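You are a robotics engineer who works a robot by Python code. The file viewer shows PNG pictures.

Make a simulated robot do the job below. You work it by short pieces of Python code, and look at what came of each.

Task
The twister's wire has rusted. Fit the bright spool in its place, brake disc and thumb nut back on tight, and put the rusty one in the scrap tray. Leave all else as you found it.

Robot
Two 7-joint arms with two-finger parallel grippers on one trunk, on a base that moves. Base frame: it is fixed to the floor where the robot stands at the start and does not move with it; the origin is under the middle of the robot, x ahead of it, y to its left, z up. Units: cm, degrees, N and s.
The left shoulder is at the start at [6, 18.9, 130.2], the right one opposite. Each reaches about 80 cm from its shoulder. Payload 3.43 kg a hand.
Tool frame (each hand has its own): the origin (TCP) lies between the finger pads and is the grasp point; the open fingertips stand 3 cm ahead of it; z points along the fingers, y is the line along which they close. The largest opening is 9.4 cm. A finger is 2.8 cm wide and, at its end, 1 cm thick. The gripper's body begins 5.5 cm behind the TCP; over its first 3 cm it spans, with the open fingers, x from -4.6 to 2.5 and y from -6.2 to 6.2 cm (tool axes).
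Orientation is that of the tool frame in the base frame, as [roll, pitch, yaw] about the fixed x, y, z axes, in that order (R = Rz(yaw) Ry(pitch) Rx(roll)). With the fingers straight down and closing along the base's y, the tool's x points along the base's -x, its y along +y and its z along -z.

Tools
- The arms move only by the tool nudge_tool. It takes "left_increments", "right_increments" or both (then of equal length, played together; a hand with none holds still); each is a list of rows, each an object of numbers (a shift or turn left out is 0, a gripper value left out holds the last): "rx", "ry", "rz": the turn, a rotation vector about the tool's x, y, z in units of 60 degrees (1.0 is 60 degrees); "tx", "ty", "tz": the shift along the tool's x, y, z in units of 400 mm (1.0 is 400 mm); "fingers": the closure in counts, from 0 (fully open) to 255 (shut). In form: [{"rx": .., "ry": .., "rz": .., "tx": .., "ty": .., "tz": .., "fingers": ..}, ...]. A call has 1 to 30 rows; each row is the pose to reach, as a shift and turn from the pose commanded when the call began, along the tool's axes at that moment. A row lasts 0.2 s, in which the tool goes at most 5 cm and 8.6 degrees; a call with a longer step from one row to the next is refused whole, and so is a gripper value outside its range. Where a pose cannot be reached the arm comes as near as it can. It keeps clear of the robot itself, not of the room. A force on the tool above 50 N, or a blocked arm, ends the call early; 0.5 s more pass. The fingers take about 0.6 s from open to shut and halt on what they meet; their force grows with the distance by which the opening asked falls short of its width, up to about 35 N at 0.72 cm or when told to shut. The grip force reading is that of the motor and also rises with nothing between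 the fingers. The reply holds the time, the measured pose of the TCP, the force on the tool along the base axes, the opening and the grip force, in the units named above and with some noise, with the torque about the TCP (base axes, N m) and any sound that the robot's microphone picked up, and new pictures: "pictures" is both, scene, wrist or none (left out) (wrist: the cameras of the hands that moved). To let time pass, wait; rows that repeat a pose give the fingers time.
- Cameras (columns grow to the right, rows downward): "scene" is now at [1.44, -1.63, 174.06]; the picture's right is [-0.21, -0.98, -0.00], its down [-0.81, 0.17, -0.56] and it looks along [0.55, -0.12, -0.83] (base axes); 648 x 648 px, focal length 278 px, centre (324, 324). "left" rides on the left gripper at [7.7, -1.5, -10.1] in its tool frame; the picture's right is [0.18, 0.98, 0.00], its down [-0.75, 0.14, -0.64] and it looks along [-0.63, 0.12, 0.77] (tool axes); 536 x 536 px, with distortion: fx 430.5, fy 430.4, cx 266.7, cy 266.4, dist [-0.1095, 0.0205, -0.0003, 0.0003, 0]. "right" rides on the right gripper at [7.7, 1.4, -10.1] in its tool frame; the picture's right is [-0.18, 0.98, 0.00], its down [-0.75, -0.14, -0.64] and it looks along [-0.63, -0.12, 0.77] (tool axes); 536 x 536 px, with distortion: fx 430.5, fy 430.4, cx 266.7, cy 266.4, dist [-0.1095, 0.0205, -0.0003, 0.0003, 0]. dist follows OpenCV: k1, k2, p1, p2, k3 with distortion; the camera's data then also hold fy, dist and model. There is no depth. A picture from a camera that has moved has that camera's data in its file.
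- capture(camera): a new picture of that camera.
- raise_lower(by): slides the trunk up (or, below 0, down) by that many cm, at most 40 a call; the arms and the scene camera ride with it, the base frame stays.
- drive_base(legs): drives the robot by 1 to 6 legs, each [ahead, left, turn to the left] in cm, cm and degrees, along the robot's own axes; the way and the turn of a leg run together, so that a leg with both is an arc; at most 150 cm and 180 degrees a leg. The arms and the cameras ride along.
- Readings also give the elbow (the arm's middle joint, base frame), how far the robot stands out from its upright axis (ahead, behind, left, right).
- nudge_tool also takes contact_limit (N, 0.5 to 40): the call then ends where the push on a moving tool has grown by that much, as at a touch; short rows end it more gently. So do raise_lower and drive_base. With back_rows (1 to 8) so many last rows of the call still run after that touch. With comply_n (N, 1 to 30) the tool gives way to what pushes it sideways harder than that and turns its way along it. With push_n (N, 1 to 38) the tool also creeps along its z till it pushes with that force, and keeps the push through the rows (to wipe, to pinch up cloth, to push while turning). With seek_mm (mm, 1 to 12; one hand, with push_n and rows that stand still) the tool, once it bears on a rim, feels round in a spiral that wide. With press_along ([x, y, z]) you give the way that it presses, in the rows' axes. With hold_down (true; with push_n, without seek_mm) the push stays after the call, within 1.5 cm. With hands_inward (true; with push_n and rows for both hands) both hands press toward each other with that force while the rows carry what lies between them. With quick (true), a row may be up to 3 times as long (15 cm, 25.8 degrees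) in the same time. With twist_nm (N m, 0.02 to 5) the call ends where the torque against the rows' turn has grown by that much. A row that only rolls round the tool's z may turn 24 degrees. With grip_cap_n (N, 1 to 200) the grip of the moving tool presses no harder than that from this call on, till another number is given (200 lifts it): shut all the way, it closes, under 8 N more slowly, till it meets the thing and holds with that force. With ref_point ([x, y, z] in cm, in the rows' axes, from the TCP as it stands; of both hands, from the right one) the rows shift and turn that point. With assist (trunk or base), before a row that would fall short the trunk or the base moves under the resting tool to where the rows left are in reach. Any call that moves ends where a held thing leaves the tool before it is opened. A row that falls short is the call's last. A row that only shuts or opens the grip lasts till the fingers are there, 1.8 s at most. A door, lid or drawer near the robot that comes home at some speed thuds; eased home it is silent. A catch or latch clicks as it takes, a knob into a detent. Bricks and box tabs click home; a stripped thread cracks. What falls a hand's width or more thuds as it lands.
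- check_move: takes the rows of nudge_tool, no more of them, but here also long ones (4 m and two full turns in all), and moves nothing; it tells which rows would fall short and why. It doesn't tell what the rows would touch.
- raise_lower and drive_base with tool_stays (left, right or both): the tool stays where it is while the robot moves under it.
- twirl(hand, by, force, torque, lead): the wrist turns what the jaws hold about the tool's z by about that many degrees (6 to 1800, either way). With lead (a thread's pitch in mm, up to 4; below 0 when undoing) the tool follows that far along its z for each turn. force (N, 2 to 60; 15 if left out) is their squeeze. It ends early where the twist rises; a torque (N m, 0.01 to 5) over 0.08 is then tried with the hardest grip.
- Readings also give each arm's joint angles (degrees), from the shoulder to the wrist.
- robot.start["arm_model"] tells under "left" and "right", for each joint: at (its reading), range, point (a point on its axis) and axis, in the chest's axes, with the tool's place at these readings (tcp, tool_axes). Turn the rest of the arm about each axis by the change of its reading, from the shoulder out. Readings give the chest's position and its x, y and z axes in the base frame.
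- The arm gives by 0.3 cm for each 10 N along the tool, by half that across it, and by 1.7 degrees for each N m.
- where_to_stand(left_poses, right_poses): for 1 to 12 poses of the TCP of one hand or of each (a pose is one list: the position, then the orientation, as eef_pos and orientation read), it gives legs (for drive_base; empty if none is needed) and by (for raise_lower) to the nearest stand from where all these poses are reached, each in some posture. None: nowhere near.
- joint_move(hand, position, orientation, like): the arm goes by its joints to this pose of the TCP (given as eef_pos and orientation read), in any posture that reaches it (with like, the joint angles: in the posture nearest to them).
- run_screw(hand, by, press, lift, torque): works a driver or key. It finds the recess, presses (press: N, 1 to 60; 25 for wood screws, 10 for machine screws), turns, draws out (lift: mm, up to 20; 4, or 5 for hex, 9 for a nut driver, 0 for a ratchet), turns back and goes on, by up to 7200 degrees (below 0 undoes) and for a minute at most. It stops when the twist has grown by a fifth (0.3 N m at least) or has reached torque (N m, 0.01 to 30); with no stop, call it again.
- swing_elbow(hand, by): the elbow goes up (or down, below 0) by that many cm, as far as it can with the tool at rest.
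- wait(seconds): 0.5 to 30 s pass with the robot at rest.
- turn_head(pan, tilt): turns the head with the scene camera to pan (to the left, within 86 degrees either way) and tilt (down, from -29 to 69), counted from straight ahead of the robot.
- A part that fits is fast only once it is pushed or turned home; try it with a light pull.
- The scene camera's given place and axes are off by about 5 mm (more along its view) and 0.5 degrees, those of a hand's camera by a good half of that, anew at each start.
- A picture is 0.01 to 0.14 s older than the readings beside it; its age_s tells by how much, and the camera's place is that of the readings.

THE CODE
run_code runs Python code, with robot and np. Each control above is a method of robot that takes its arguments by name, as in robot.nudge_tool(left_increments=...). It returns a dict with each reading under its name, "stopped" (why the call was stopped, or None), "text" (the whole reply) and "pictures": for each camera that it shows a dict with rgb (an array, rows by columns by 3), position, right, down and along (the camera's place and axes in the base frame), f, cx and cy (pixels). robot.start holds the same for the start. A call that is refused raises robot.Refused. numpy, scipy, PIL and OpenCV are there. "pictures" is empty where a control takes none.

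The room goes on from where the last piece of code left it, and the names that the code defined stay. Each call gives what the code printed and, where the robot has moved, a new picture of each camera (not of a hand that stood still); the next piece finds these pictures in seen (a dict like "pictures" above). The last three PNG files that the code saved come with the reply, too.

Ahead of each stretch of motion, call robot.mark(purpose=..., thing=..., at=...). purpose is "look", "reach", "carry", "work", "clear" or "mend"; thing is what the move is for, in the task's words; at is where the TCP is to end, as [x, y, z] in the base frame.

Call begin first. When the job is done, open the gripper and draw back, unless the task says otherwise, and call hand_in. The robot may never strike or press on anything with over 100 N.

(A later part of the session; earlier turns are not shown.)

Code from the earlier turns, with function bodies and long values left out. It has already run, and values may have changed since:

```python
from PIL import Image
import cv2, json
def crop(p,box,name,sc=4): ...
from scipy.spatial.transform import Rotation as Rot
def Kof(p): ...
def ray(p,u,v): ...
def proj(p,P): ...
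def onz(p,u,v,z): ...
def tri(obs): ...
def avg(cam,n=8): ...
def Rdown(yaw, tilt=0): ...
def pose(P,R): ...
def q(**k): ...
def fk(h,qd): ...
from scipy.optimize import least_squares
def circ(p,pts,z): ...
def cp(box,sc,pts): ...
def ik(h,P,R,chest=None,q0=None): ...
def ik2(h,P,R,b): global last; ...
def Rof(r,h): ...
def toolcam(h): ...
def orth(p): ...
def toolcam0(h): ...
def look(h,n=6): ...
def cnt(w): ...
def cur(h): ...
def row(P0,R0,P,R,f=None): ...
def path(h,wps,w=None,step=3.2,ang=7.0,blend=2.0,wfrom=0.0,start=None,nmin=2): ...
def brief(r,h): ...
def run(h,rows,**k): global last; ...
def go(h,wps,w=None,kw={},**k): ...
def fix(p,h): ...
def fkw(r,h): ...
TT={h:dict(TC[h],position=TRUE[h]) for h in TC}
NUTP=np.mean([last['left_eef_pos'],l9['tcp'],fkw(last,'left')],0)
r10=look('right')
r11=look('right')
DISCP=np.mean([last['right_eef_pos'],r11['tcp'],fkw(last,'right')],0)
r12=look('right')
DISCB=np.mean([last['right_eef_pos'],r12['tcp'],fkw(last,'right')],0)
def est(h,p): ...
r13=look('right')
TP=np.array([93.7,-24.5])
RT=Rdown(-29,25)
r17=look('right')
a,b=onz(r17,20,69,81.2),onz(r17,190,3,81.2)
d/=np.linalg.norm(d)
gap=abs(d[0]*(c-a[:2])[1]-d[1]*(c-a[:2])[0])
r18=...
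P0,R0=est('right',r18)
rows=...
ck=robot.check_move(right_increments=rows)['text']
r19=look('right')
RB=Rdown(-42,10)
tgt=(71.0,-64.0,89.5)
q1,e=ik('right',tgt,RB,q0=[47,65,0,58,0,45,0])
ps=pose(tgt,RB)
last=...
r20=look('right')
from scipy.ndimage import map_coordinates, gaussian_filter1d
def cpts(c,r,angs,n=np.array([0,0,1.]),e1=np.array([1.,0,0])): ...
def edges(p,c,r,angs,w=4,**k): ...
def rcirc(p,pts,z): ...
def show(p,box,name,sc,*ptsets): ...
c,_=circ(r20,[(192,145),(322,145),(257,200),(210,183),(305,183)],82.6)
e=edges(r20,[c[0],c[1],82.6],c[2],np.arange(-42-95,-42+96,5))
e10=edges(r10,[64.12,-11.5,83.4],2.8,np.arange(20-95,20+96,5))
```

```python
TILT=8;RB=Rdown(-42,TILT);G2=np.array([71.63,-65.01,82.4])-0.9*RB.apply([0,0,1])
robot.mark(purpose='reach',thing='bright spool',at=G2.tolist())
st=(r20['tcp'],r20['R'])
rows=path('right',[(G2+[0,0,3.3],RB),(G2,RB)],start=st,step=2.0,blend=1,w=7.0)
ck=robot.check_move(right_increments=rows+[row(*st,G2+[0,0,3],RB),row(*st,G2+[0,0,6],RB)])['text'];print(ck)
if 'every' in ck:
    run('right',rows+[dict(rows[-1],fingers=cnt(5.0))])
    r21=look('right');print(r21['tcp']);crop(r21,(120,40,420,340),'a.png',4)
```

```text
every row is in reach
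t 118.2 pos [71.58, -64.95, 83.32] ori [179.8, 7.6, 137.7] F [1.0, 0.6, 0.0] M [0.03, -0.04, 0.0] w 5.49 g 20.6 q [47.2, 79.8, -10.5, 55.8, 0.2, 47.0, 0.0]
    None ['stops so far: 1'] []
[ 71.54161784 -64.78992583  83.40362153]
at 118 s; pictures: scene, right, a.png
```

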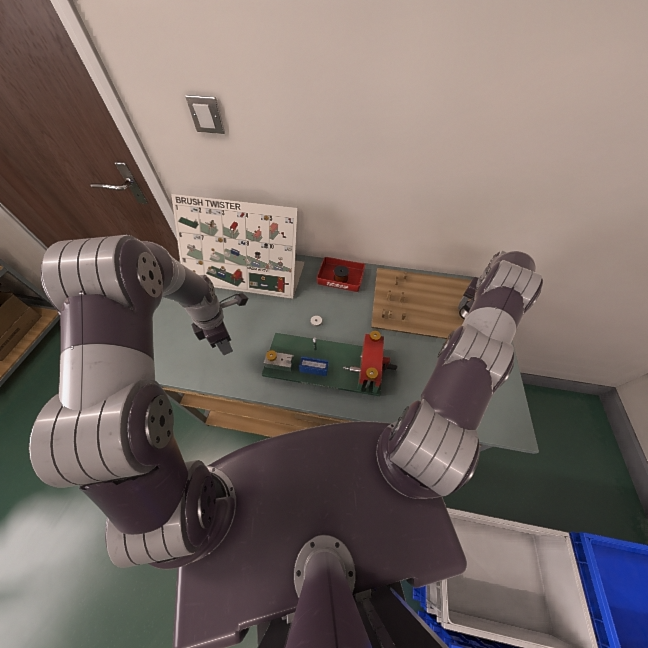

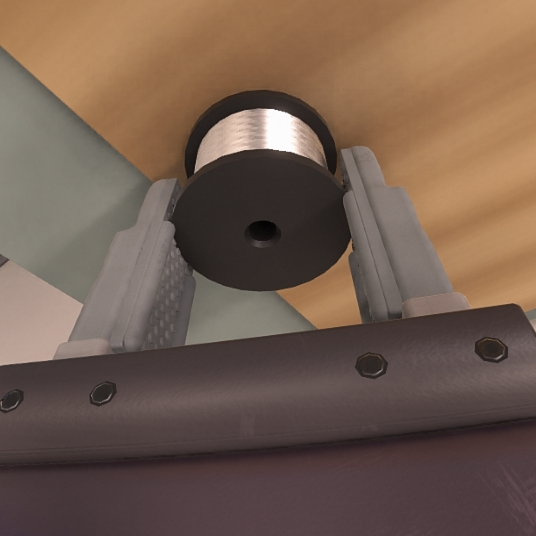

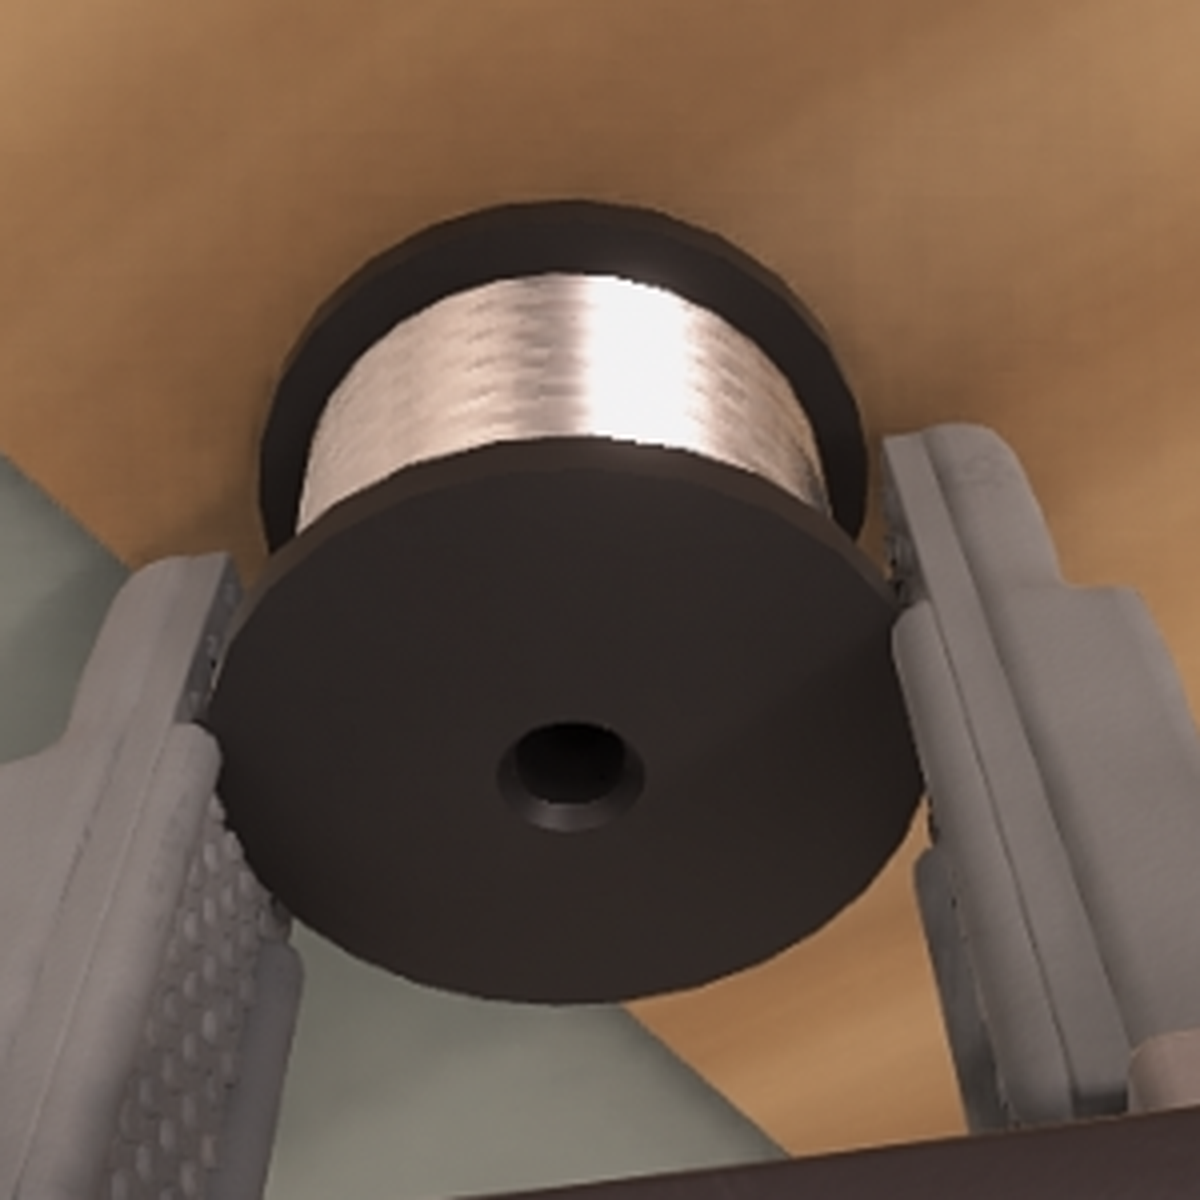

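```python
R21=Rot.concatenate([r21['R'],Rof(last,'right')]).mean()
RI=Rot.from_euler('z',63,degrees=True)*R21
UPt=R21.inv().apply([0,0,1]);print(UPt)
st=est('right',r21)
GI=np.array([64.13,-11.5,83.2])-0.9*RI.apply([0,0,1])
robot.mark(purpose='carry',thing='bright spool',at=GI.tolist())
Rz=lambda a:Rot.from_euler('z',a,degrees=True)
rows=path('right',[(st[0]+[0,0,6],R21),((69.5,-55,95),Rz(8)*R21),((67,-34,97),Rz(31)*R21),((64.8,-17,97),Rz(56)*R21),(GI+[0,0,11.2],RI),(GI+[0,0,7.9],RI)],start=st,step=3.2,blend=1.5,w=4.75)
ck=robot.check_move(right_increments=rows)['text'];print(len(rows),ck)
if 'every' in ck:
    run('right',rows)
    r22=look('right');print(r22['tcp'],GI,RI.as_euler('xyz',degrees=True));crop(r22,(120,0,420,300),'a.png',4)
```

```text
[-0.13310497  0.0031996  -0.99109678]
22 every row is in reach
t 123.6 pos [64.07, -11.56, 91.73] ori [-180.0, 7.8, -159.4] F [-0.3, 0.1, -2.2] M [-0.01, 0.02, -0.05] w 5.47 g 34.6 q [-16.3, 31.5, 7.7, 115.2, -0.3, 17.7, 0.9]
    None ['stops so far: 1'] []
[ 64.14813885 -11.42526421  91.85389059] [ 64.01896567 -11.5450598   84.0919871 ] [ 179.8150303     7.64905364 -159.3011523 ]
at 124 s; pictures: scene, right, a.png
```

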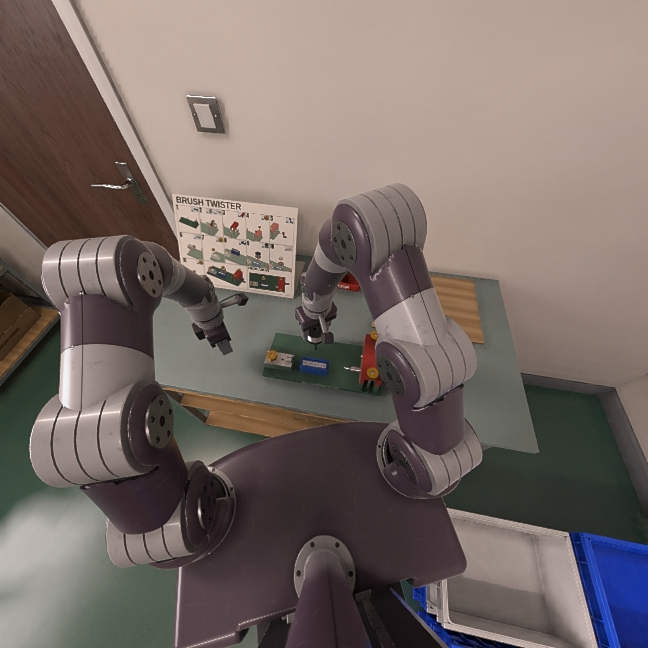

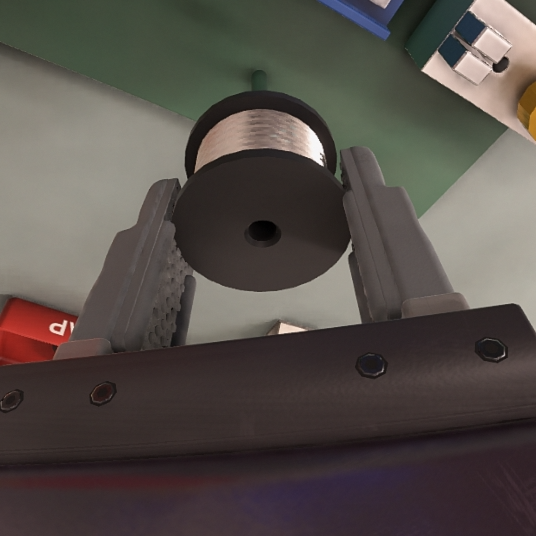

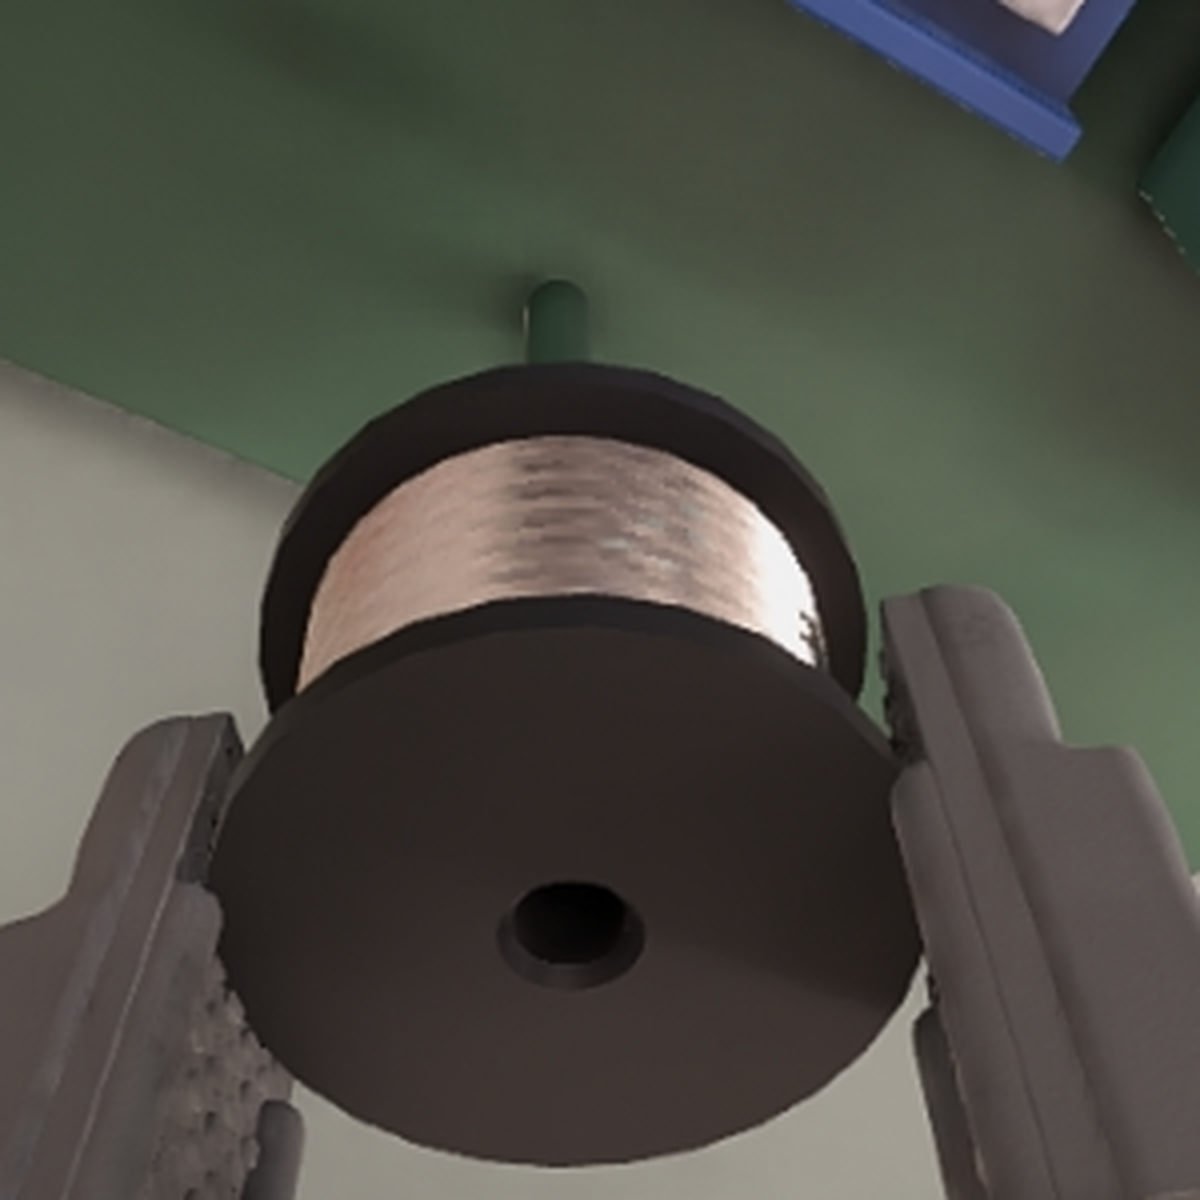

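```python
def fitspool(p,yaw,H=4.0):
    top=p['tcp']+p['R'].apply([0,0,.9])+[0,0,.2]
    hole=onz(p,262.3,233.3,top[2])
    x=np.r_[hole,0,0]
    for it in range(3):
        n=np.array([x[3],x[4],1]);n/=np.linalg.norm(n)
        e1=edges(p,x[:3],2.785,np.arange(yaw-65,yaw+66,4),n=n,w=6-it*1.5)
        e2=edges(p,x[:3]-H*n,2.785,np.arange(yaw+180-60,yaw+180+50,4),n=n,w=6-it*1.5)
        def f(x):
            n=np.array([x[3],x[4],1]);n/=np.linalg.norm(n);o=[]
            for e,c in ((e1,x[:3]),(e2,x[:3]-H*n)):
                for u,v in e:
                    O,d=ray(p,u,v);P=O+d*((c-O)@n)/(d@n);o.append(np.linalg.norm(P-c)-2.785)
            return o
        s=least_squares(f,x,loss='soft_l1',f_scale=.02);x=s.x
    n=np.array([x[3],x[4],1]);n/=np.linalg.norm(n)
    print('top',x[:3].round(3),'bottom',(x[:3]-H*n).round(3),'lean deg',np.degrees(x[3:]).round(2),'res',np.median(np.abs(s.fun)).round(4))
    return x[:3],x[:3]-H*n,e1,e2
fitspool(r21,-42)
top,bot,e1,e2=fitspool(r22,21)
show(r22,(150,50,380,310),'a.png',4,e1,e2,proj(r22,cpts([64.13,-11.5,79.4],.4,np.arange(0,360,30))))
foot=cp((120,0),4,[(527,305),(557,278),(587,305)])
print('foot',circ(r22,foot,79.4))
print('blue corner r10/r22',onz(r10,140+976/4-.5,30+160/4-.5,82.6).round(2),onz(r22,120+1061/4-.5,162/4-.5,82.6).round(2),tri([(r10,140+976/4-.5,30+160/4-.5),(r13,453,159)]))
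print('plate corner',onz(r10,443,245,79.4).round(2),onz(r22,420,221,79.4).round(2))
print(est('right',r22)[0],fkw(last,'right'))
```

```text
top [ 71.535 -64.832  82.714] bottom [ 71.527 -64.798  78.714] lean deg [ 0.13 -0.5 ] res 0.0041
top [ 64.163 -11.45   91.16 ] bottom [ 64.194 -11.446  87.16 ] lean deg [-0.43 -0.05] res 0.0052
foot (array([ 64.262, -11.405,   0.38 ]), np.float64(0.0))
blue corner r10/r22 [60.25 -6.94 82.6 ] [60.46 -6.81 82.6 ] (array([60.13, -7.2 , 83.32]), [0.06, 0.06])
plate corner [70.56  1.31 79.4 ] [72.18  0.99 79.4 ]
[ 64.08937962 -11.4484214   91.7646302 ] [ 63.97 -11.39  91.83]
at 124 s; pictures: a.png
```

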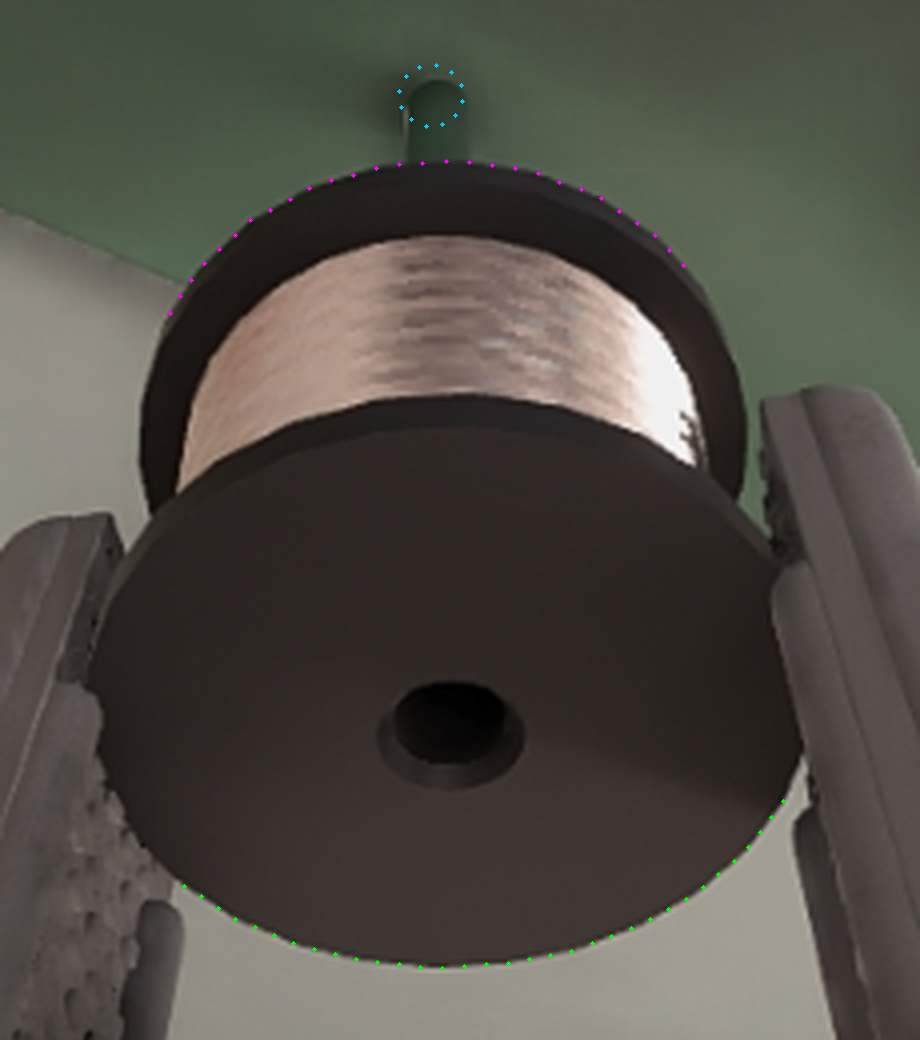

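```python
P0=r22['tcp'];R0=Rot.concatenate([r22['R'],Rof(last,'right')]).mean()
robot.mark(purpose='carry',thing='bright spool',at=GI.tolist())
run('right',[row(P0,R0,P0+[.03,.02,-d],R0) for d in (.5,.9,1.2,1.5,1.9,2.6,3.6,4.8,6,7,7.4,7.7,7.95,8.2,8.45)],contact_limit=6)
r23=look('right');print(r23['tcp']);crop(r23,(120,40,420,340),'a.png',4)
```

```text
t 127.9 pos [64.23, -11.55, 83.99] ori [-180.0, 7.8, -159.4] F [2.1, 0.6, -2.7] M [0.01, 0.01, 0.0] w 5.47 g 33.8 q [-16.2, 41.7, 12.7, 110.5, -0.7, 7.3, 1.3]
    stopped in row 14 (right hand): the force on the tool changed by as much as was asked; the commanded pose now lies on the row's line, as far along as the tool got ['stops so far: 1', "stopped in row 14 (right hand): the force on the tool changed by as much as was asked; the commanded pose now lies on the row's line, as far along as the tool got"] []
[ 64.14586641 -11.41763972  84.16912576]
at 128 s; pictures: scene, right, a.png
```

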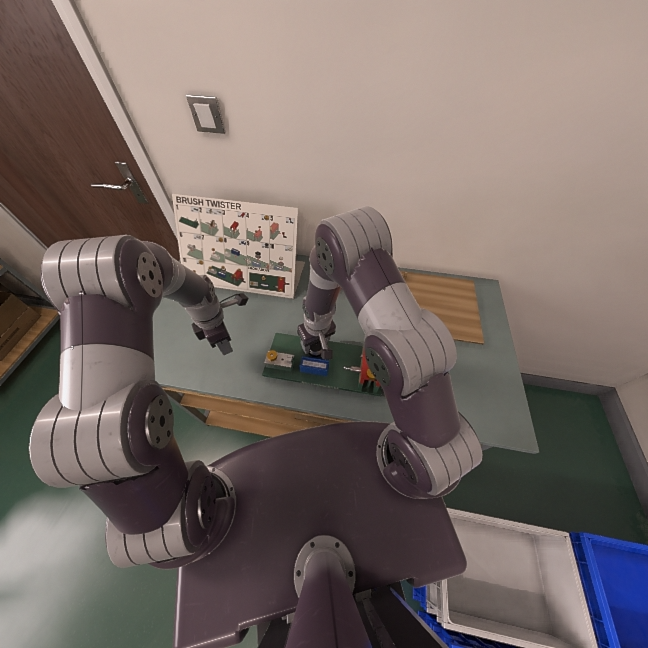

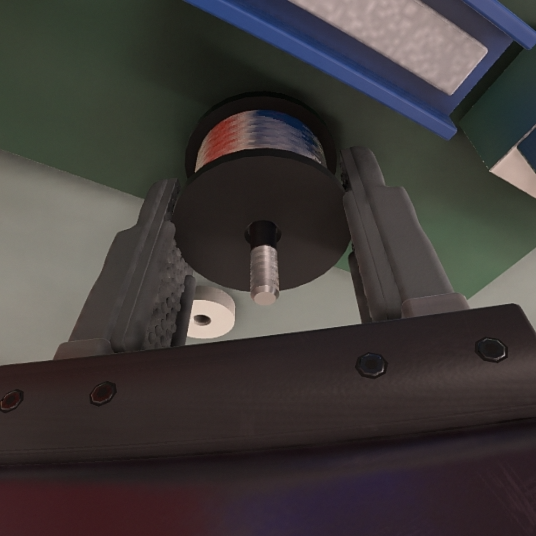

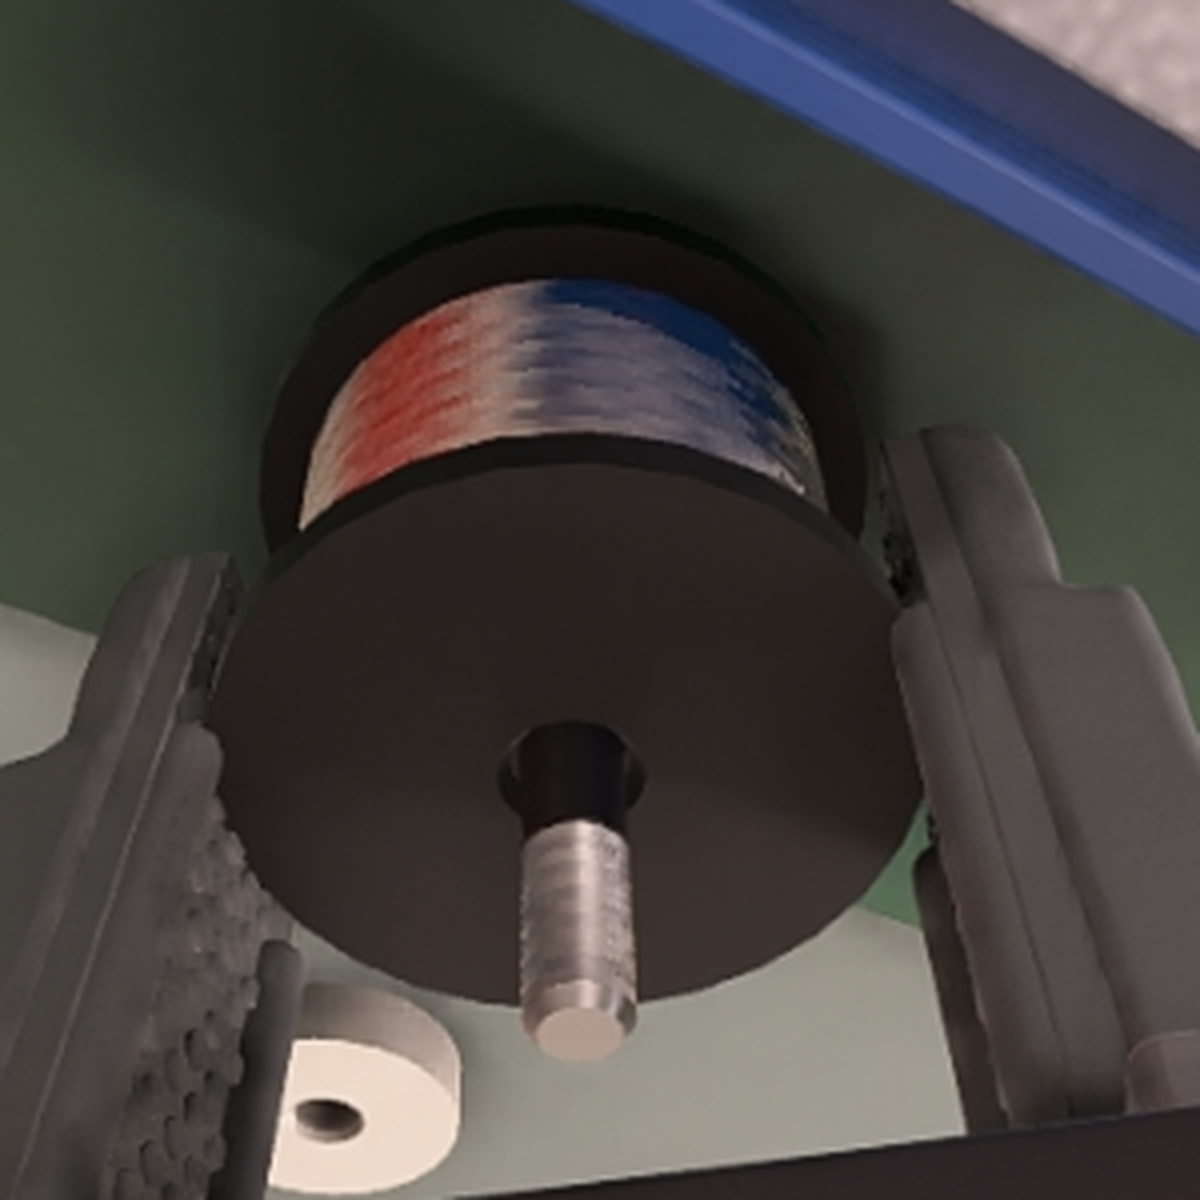

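```python
dd=onz(r23,201.8,319.5,78.85);print('disc seen at',dd,DISCB)
robot.mark(purpose='clear',thing='bright spool',at=[64.2,-11.5,90.5])
st=est('right',r23);RD=Rdown(20)
run('right',[dict(fingers=cnt(7.0))])
robot.mark(purpose='reach',thing='brake disc',at=DISCB.tolist())
rows=path('right',[(st[0]+[0,0,6.8],Rdown(20,5)),((72,-12.6,91),RD),((DISCB[0],DISCB[1],87),RD),((DISCB[0],DISCB[1],84),RD)],start=st,step=2.8,blend=1.3,w=5.6,wfrom=.45)
run('right',rows)
r24=look('right');print(r24['tcp'])
c,_=DISCB,0
e=edges(r24,[DISCB[0],DISCB[1],78.85],1.9,np.arange(20-90,20+91,6),w=8)
for z in (78.6,78.8,79): print(z,rcirc(r24,e,z))
show(r24,(180,90,350,260),'a.png',5,e)
e12=edges(TT['right']|{'rgb':r12['rgb']},[-.03,-.06,2.3],1.9,np.arange(180-70,180+71,5),w=4);print('ref in hand',rcirc(TT['right'],e12,2.3))
```

```text
disc seen at [ 75.50506261 -12.93414543  78.85      ] [ 75.47861079 -13.10100461  81.1106158 ]
t 128.5 pos [63.97, -11.45, 84.22] ori [-180.0, 7.8, -159.4] F [0.8, -0.5, -0.3] M [-0.02, 0.03, -0.02] w 6.98 g 0.0 q [-16.4, 41.6, 12.7, 110.6, -0.8, 7.3, 1.5]
    None ['stops so far: 1'] []
t 130.9 pos [75.53, -13.06, 83.97] ori [-179.8, 0.1, -159.6] F [0.3, -0.2, 0.6] M [0.02, 0.01, -0.01] w 5.54 g 0.1 q [-9.7, 59.7, 2.4, 79.6, -0.2, 38.1, -5.4]
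    None ['stops so far: 1'] []
[ 75.45524543 -13.07716879  84.22033692]
78.6 (array([ 75.746, -13.023,   1.942]), np.float64(0.004))
78.8 (array([ 75.644, -13.039,   1.917]), np.float64(0.004))
79 (array([ 75.541, -13.055,   1.893]), np.float64(0.004))
ref in hand (array([-0.034, -0.036,  1.915]), np.float64(0.004))
at 131 s; pictures: scene, right, a.png
```

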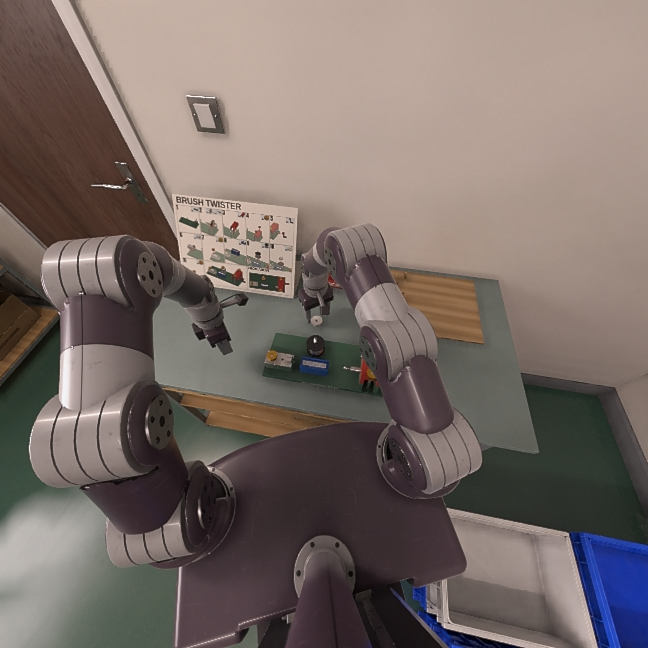

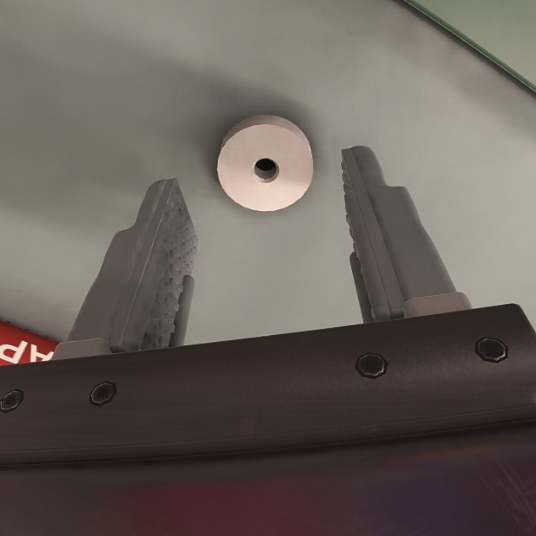

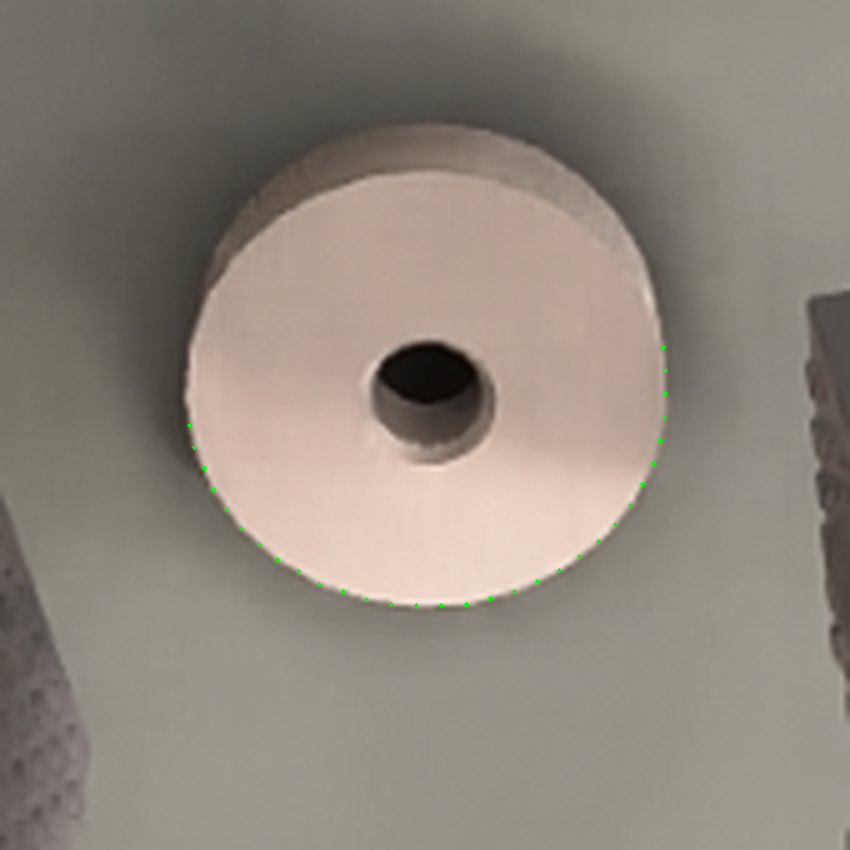

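```python
st=(r24['tcp'],r24['R'])
rows=path('right',[((75.58,-13.03,81.2),RD)],start=st,step=1.6,w=4.9)
run('right',rows+[dict(rows[-1],fingers=cnt(3.25))])
r25=look('right')
e25=edges(TT['right']|{'rgb':r25['rgb']},[-.03,-.06,2.3],1.9,np.arange(180-70,180+71,5),w=7)
for z in (2.1,2.3,2.5): print('in hand',z,rcirc(TT['right'],e25,z))
if 3.5<last['right_gripper_width']<3.9:
    robot.mark(purpose='carry',thing='brake disc',at=[64.13,-11.48,86.67])
    st=est('right',r25);RD2=Rot.concatenate([r25['R'],Rof(last,'right')]).mean()
    go('right',[(st[0]+[0,0,6],RD2),((71.5,-12.5,92),RD2),((64.6,-11.55,92.6),RD2),((64.12,-11.48,90.4),RD2)],start=(st[0],RD2),step=2.8,blend=1.3)
    r26=look('right');print(r26['tcp']);crop(r26,(140,30,410,300),'a.png',4)
```

```text
t 132.4 pos [75.53, -13.13, 80.98] ori [180.0, 0.0, -160.2] F [0.6, -1.5, 2.6] M [0.02, 0.03, 0.0] w 3.72 g 20.4 q [-9.7, 63.8, 3.2, 76.8, 0.0, 36.1, -5.1]
    None ['stops so far: 1'] []
in hand 2.1 (array([ 0.115, -0.005,  1.905]), np.float64(0.004))
in hand 2.3 (array([-0.009, -0.03 ,  1.936]), np.float64(0.004))
in hand 2.5 (array([-0.133, -0.056,  1.967]), np.float64(0.004))
t 134.7 pos [64.03, -11.55, 89.95] ori [180.0, -0.1, -160.2] F [-1.2, -0.1, -0.1] M [0.0, -0.02, -0.01] w 3.72 g 20.9 q [-16.3, 35.4, 10.2, 106.7, 0.0, 27.8, 1.5]
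    None ['stops so far: 1'] []
[ 64.07881784 -11.43957554  90.19456821]
at 135 s; pictures: scene, right, a.png
```

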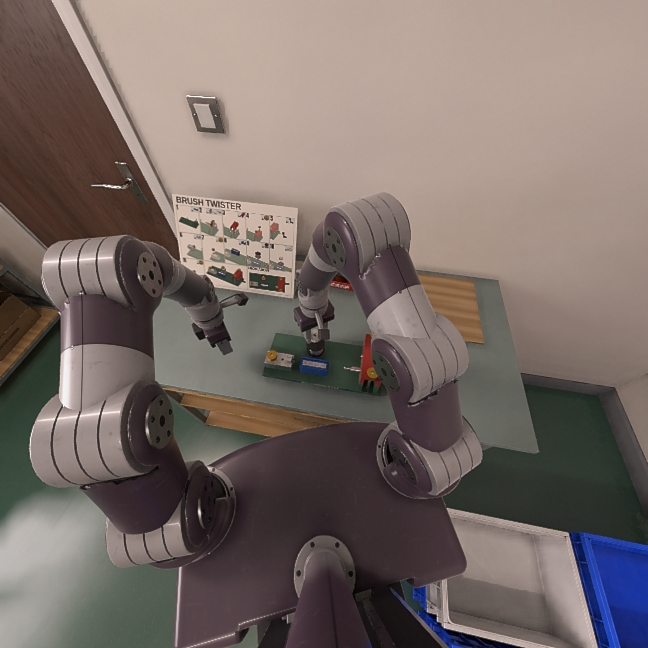

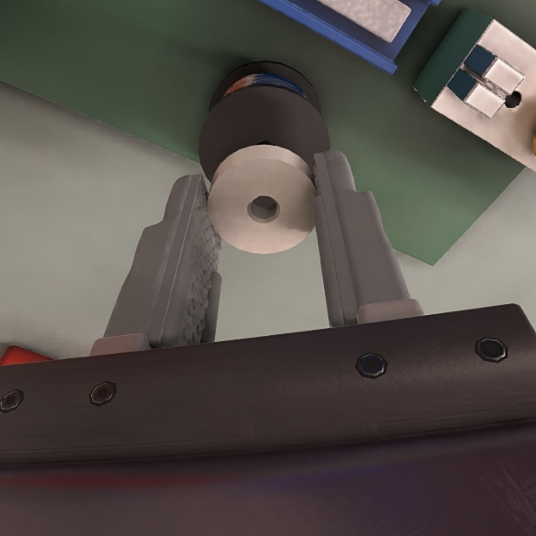

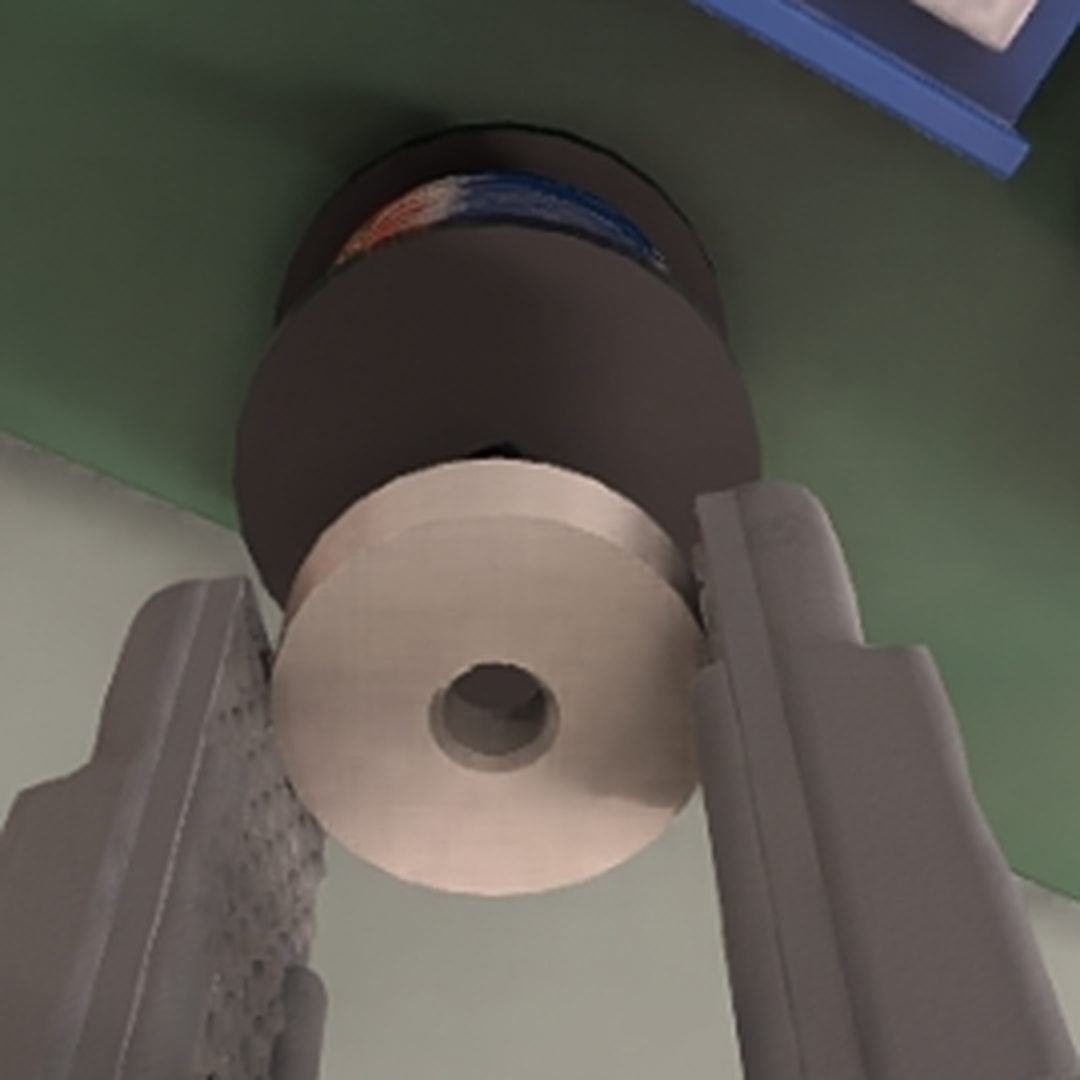

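```python
dc=r26['tcp']+r26['R'].apply([-.02,-.034,2.3]);print('disc centre',dc)
ef=edges(r26,[64.13,-11.45,83.4],2.79,np.r_[np.arange(20+80,20+130,4),np.arange(20-125,20-60,4)],w=5)
el=edges(r26,[64.13,-11.45,79.4],2.79,np.arange(200-60,200+60,4),w=5)
for z in (83.2,83.4,83.6): print(z,rcirc(r26,ef,z),rcirc(r26,el,z-4))
show(r26,(170,40,360,270),'a.png',4,ef,el)
print('blue',onz(r26,140+1004/4-.5,30+180/4-.5,83.3).round(2),onz(r10,140+976/4-.5,30+160/4-.5,83.3).round(2),onz(r11,420.5,102.5,83.3).round(2),onz(r22,120+1061/4-.5,162/4-.5,83.3).round(2))
print(est('right',r26)[0],DISCP)
```

```text
disc centre [ 64.10401107 -11.46126544  87.8944702 ]
83.2 (array([ 64.237, -11.434,   2.823]), np.float64(0.006)) (array([ 64.208, -11.423,   2.817]), np.float64(0.008))
83.4 (array([ 64.145, -11.448,   2.79 ]), np.float64(0.006)) (array([ 64.133, -11.434,   2.79 ]), np.float64(0.008))
83.6 (array([ 64.053, -11.461,   2.757]), np.float64(0.006)) (array([ 64.059, -11.445,   2.763]), np.float64(0.008))
blue [60.14 -7.15 83.3 ] [60.1  -7.15 83.3 ] [60.18 -7.19 83.3 ] [60.26 -7.05 83.3 ]
[ 64.02627261 -11.44652518  90.0481894 ] [ 64.19946375 -11.54742688  86.67343591]
at 135 s; pictures: a.png
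```

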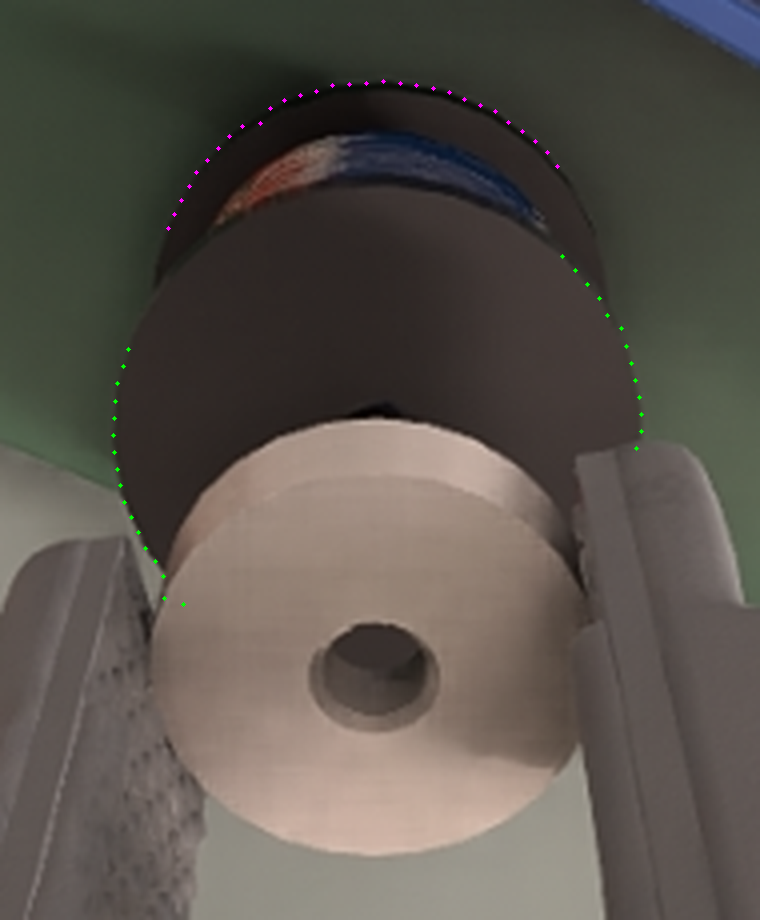

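```python
P0=r26['tcp'];R0=Rot.concatenate([r26['R'],Rof(last,'right')]).mean()
robot.mark(purpose='carry',thing='brake disc',at=[64.13,-11.48,86.67])
run('right',[row(P0,R0,P0+[.05,-.01,-d],R0) for d in (.5,.85,1.2,1.7,2.4,3.0,3.3,3.55,3.8,4.05,4.3)],contact_limit=5)
r27=look('right');print(r27['tcp']);crop(r27,(140,60,410,330),'a.png',4)
```

```text
t 137.6 pos [64.22, -11.6, 86.47] ori [180.0, 0.0, -160.2] F [0.0, 1.8, -0.3] M [0.05, -0.03, 0.0] w 3.72 g 20.4 q [-16.1, 39.8, 12.3, 104.7, 0.1, 23.0, 1.2]
    stopped in row 11 (right hand): the force on the tool changed by as much as was asked; the commanded pose now lies on the row's line, as far along as the tool got ['stops so far: 1', "stopped in row 11 (right hand): the force on the tool changed by as much as was asked; the commanded pose now lies on the row's line, as far along as the tool got"] []
[ 64.22174895 -11.59470474  86.58152659]
at 138 s; pictures: scene, right, a.png
```

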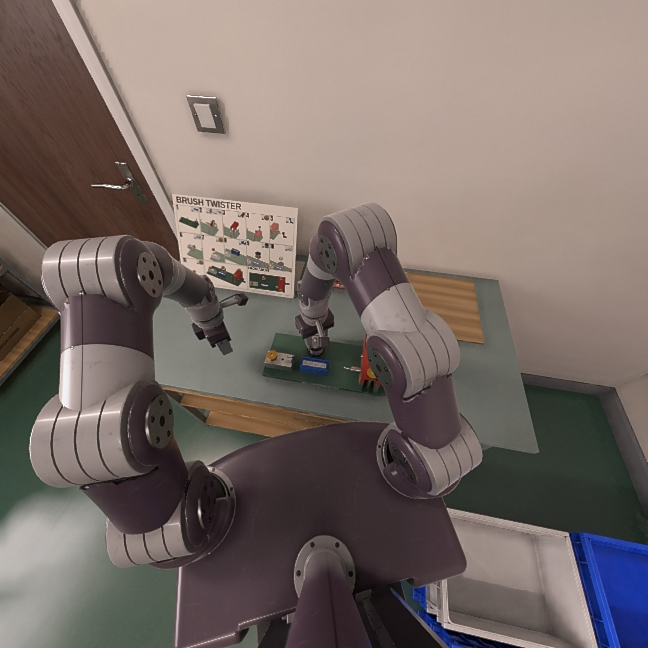

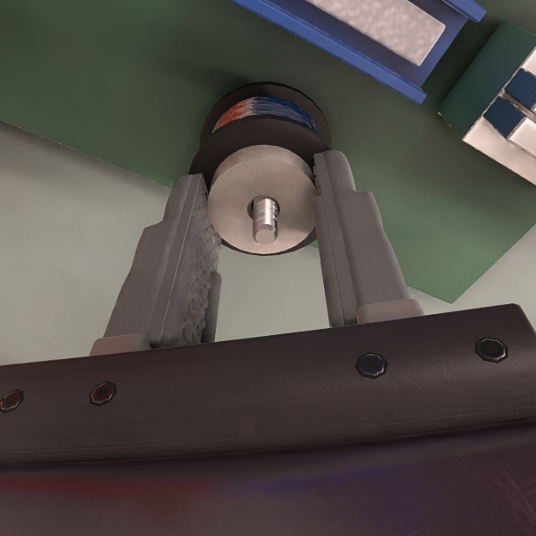

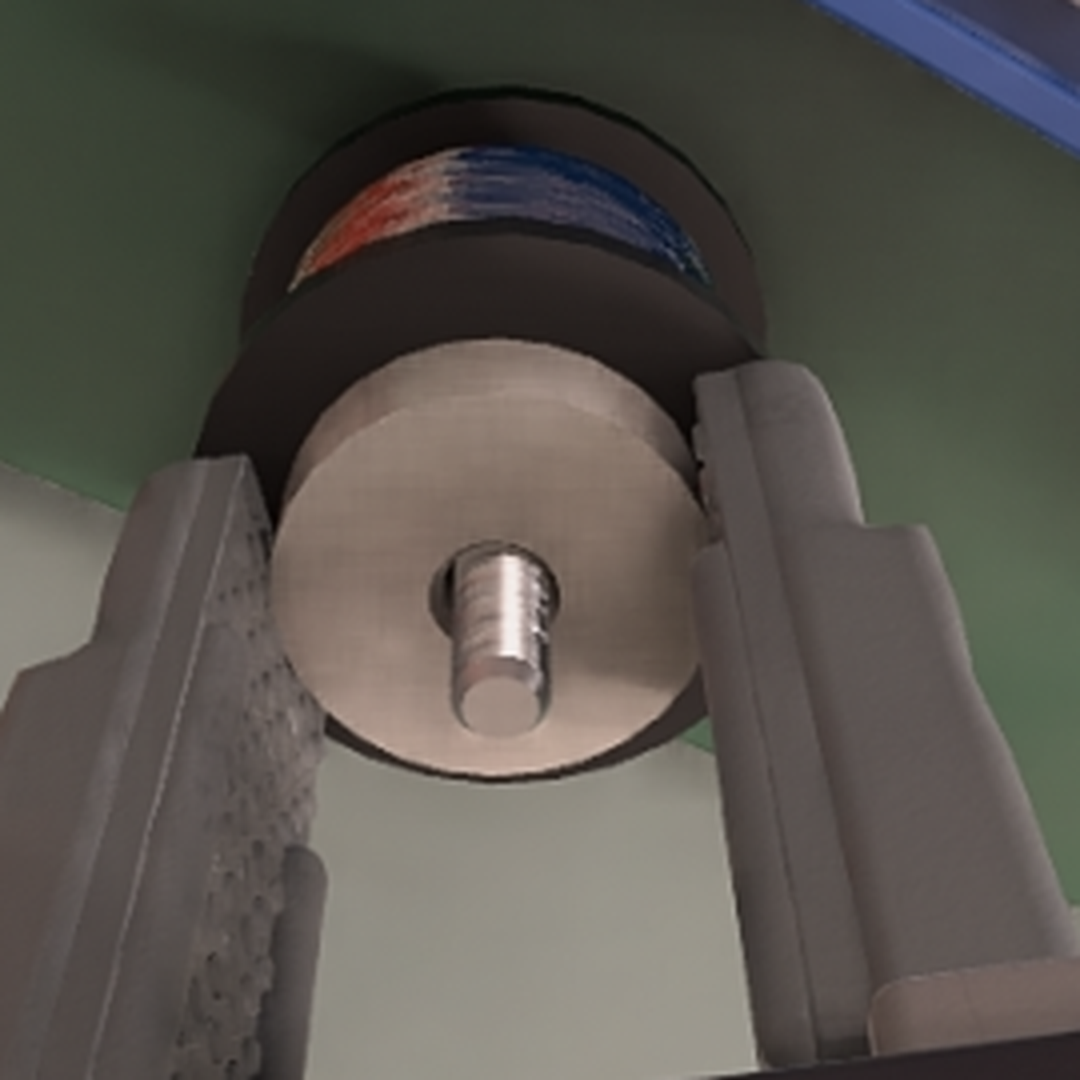

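```python
robot.mark(purpose='clear',thing='brake disc',at=[58,-42,97])
st=est('right',r27)
rows=[dict(fingers=cnt(5.6))]+path('right',[(st[0]+[0,0,6],RD),((63,-18,96.5),Rdown(12)),((58,-42,97),Rdown(-15))],start=st,step=3.4,blend=1.5,w=9.4,wfrom=.1)
run('right',rows)
robot.mark(purpose='carry',thing='thumb nut',at=[64.15,-11.5,88.2])
RN=Rdown(111.6)
rows=path('left',[((63.8,6,93),RN),((64.1,-9.5,93),RN),((64.12,-11.5,92),RN),((64.12,-11.5,90.2),RN)],step=3.2,blend=1.5)
ck=robot.check_move(left_increments=rows)['text'];print(ck)
if 'every' in ck and not last['stopped']:
    run('left',rows)
    l28=look('left',10);print(l28['tcp'],fkw(last,'left'),NUTP);crop(l28,(130,40,400,310),'a.png',4)
```

```text
t 141.2 pos [58.0, -42.02, 97.11] ori [180.0, 0.1, 164.9] F [0.2, -0.1, -0.5] M [0.01, -0.01, 0.02] w 9.4 g 0.1 q [33.7, 19.3, 10.8, 116.4, 0.2, 33.3, -13.8]
    None ['stops so far: 1'] []
every row is in reach
t 143.6 pos [64.19, -11.61, 90.45] ori [179.9, 0.1, -68.5] F [-0.9, 0.0, -0.4] M [0.01, -0.02, 0.02] w 2.83 g 33.7 q [-35.9, 38.2, 21.7, 78.2, 0.1, 41.9, 142.4]
    None ['stops so far: 1'] []
[ 64.18777258 -11.63125382  90.39187534] [ 63.98 -11.59  90.62] [ 64.07430544 -11.4653135   88.6342764 ]
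at 144 s; pictures: scene, right, left, a.png
```

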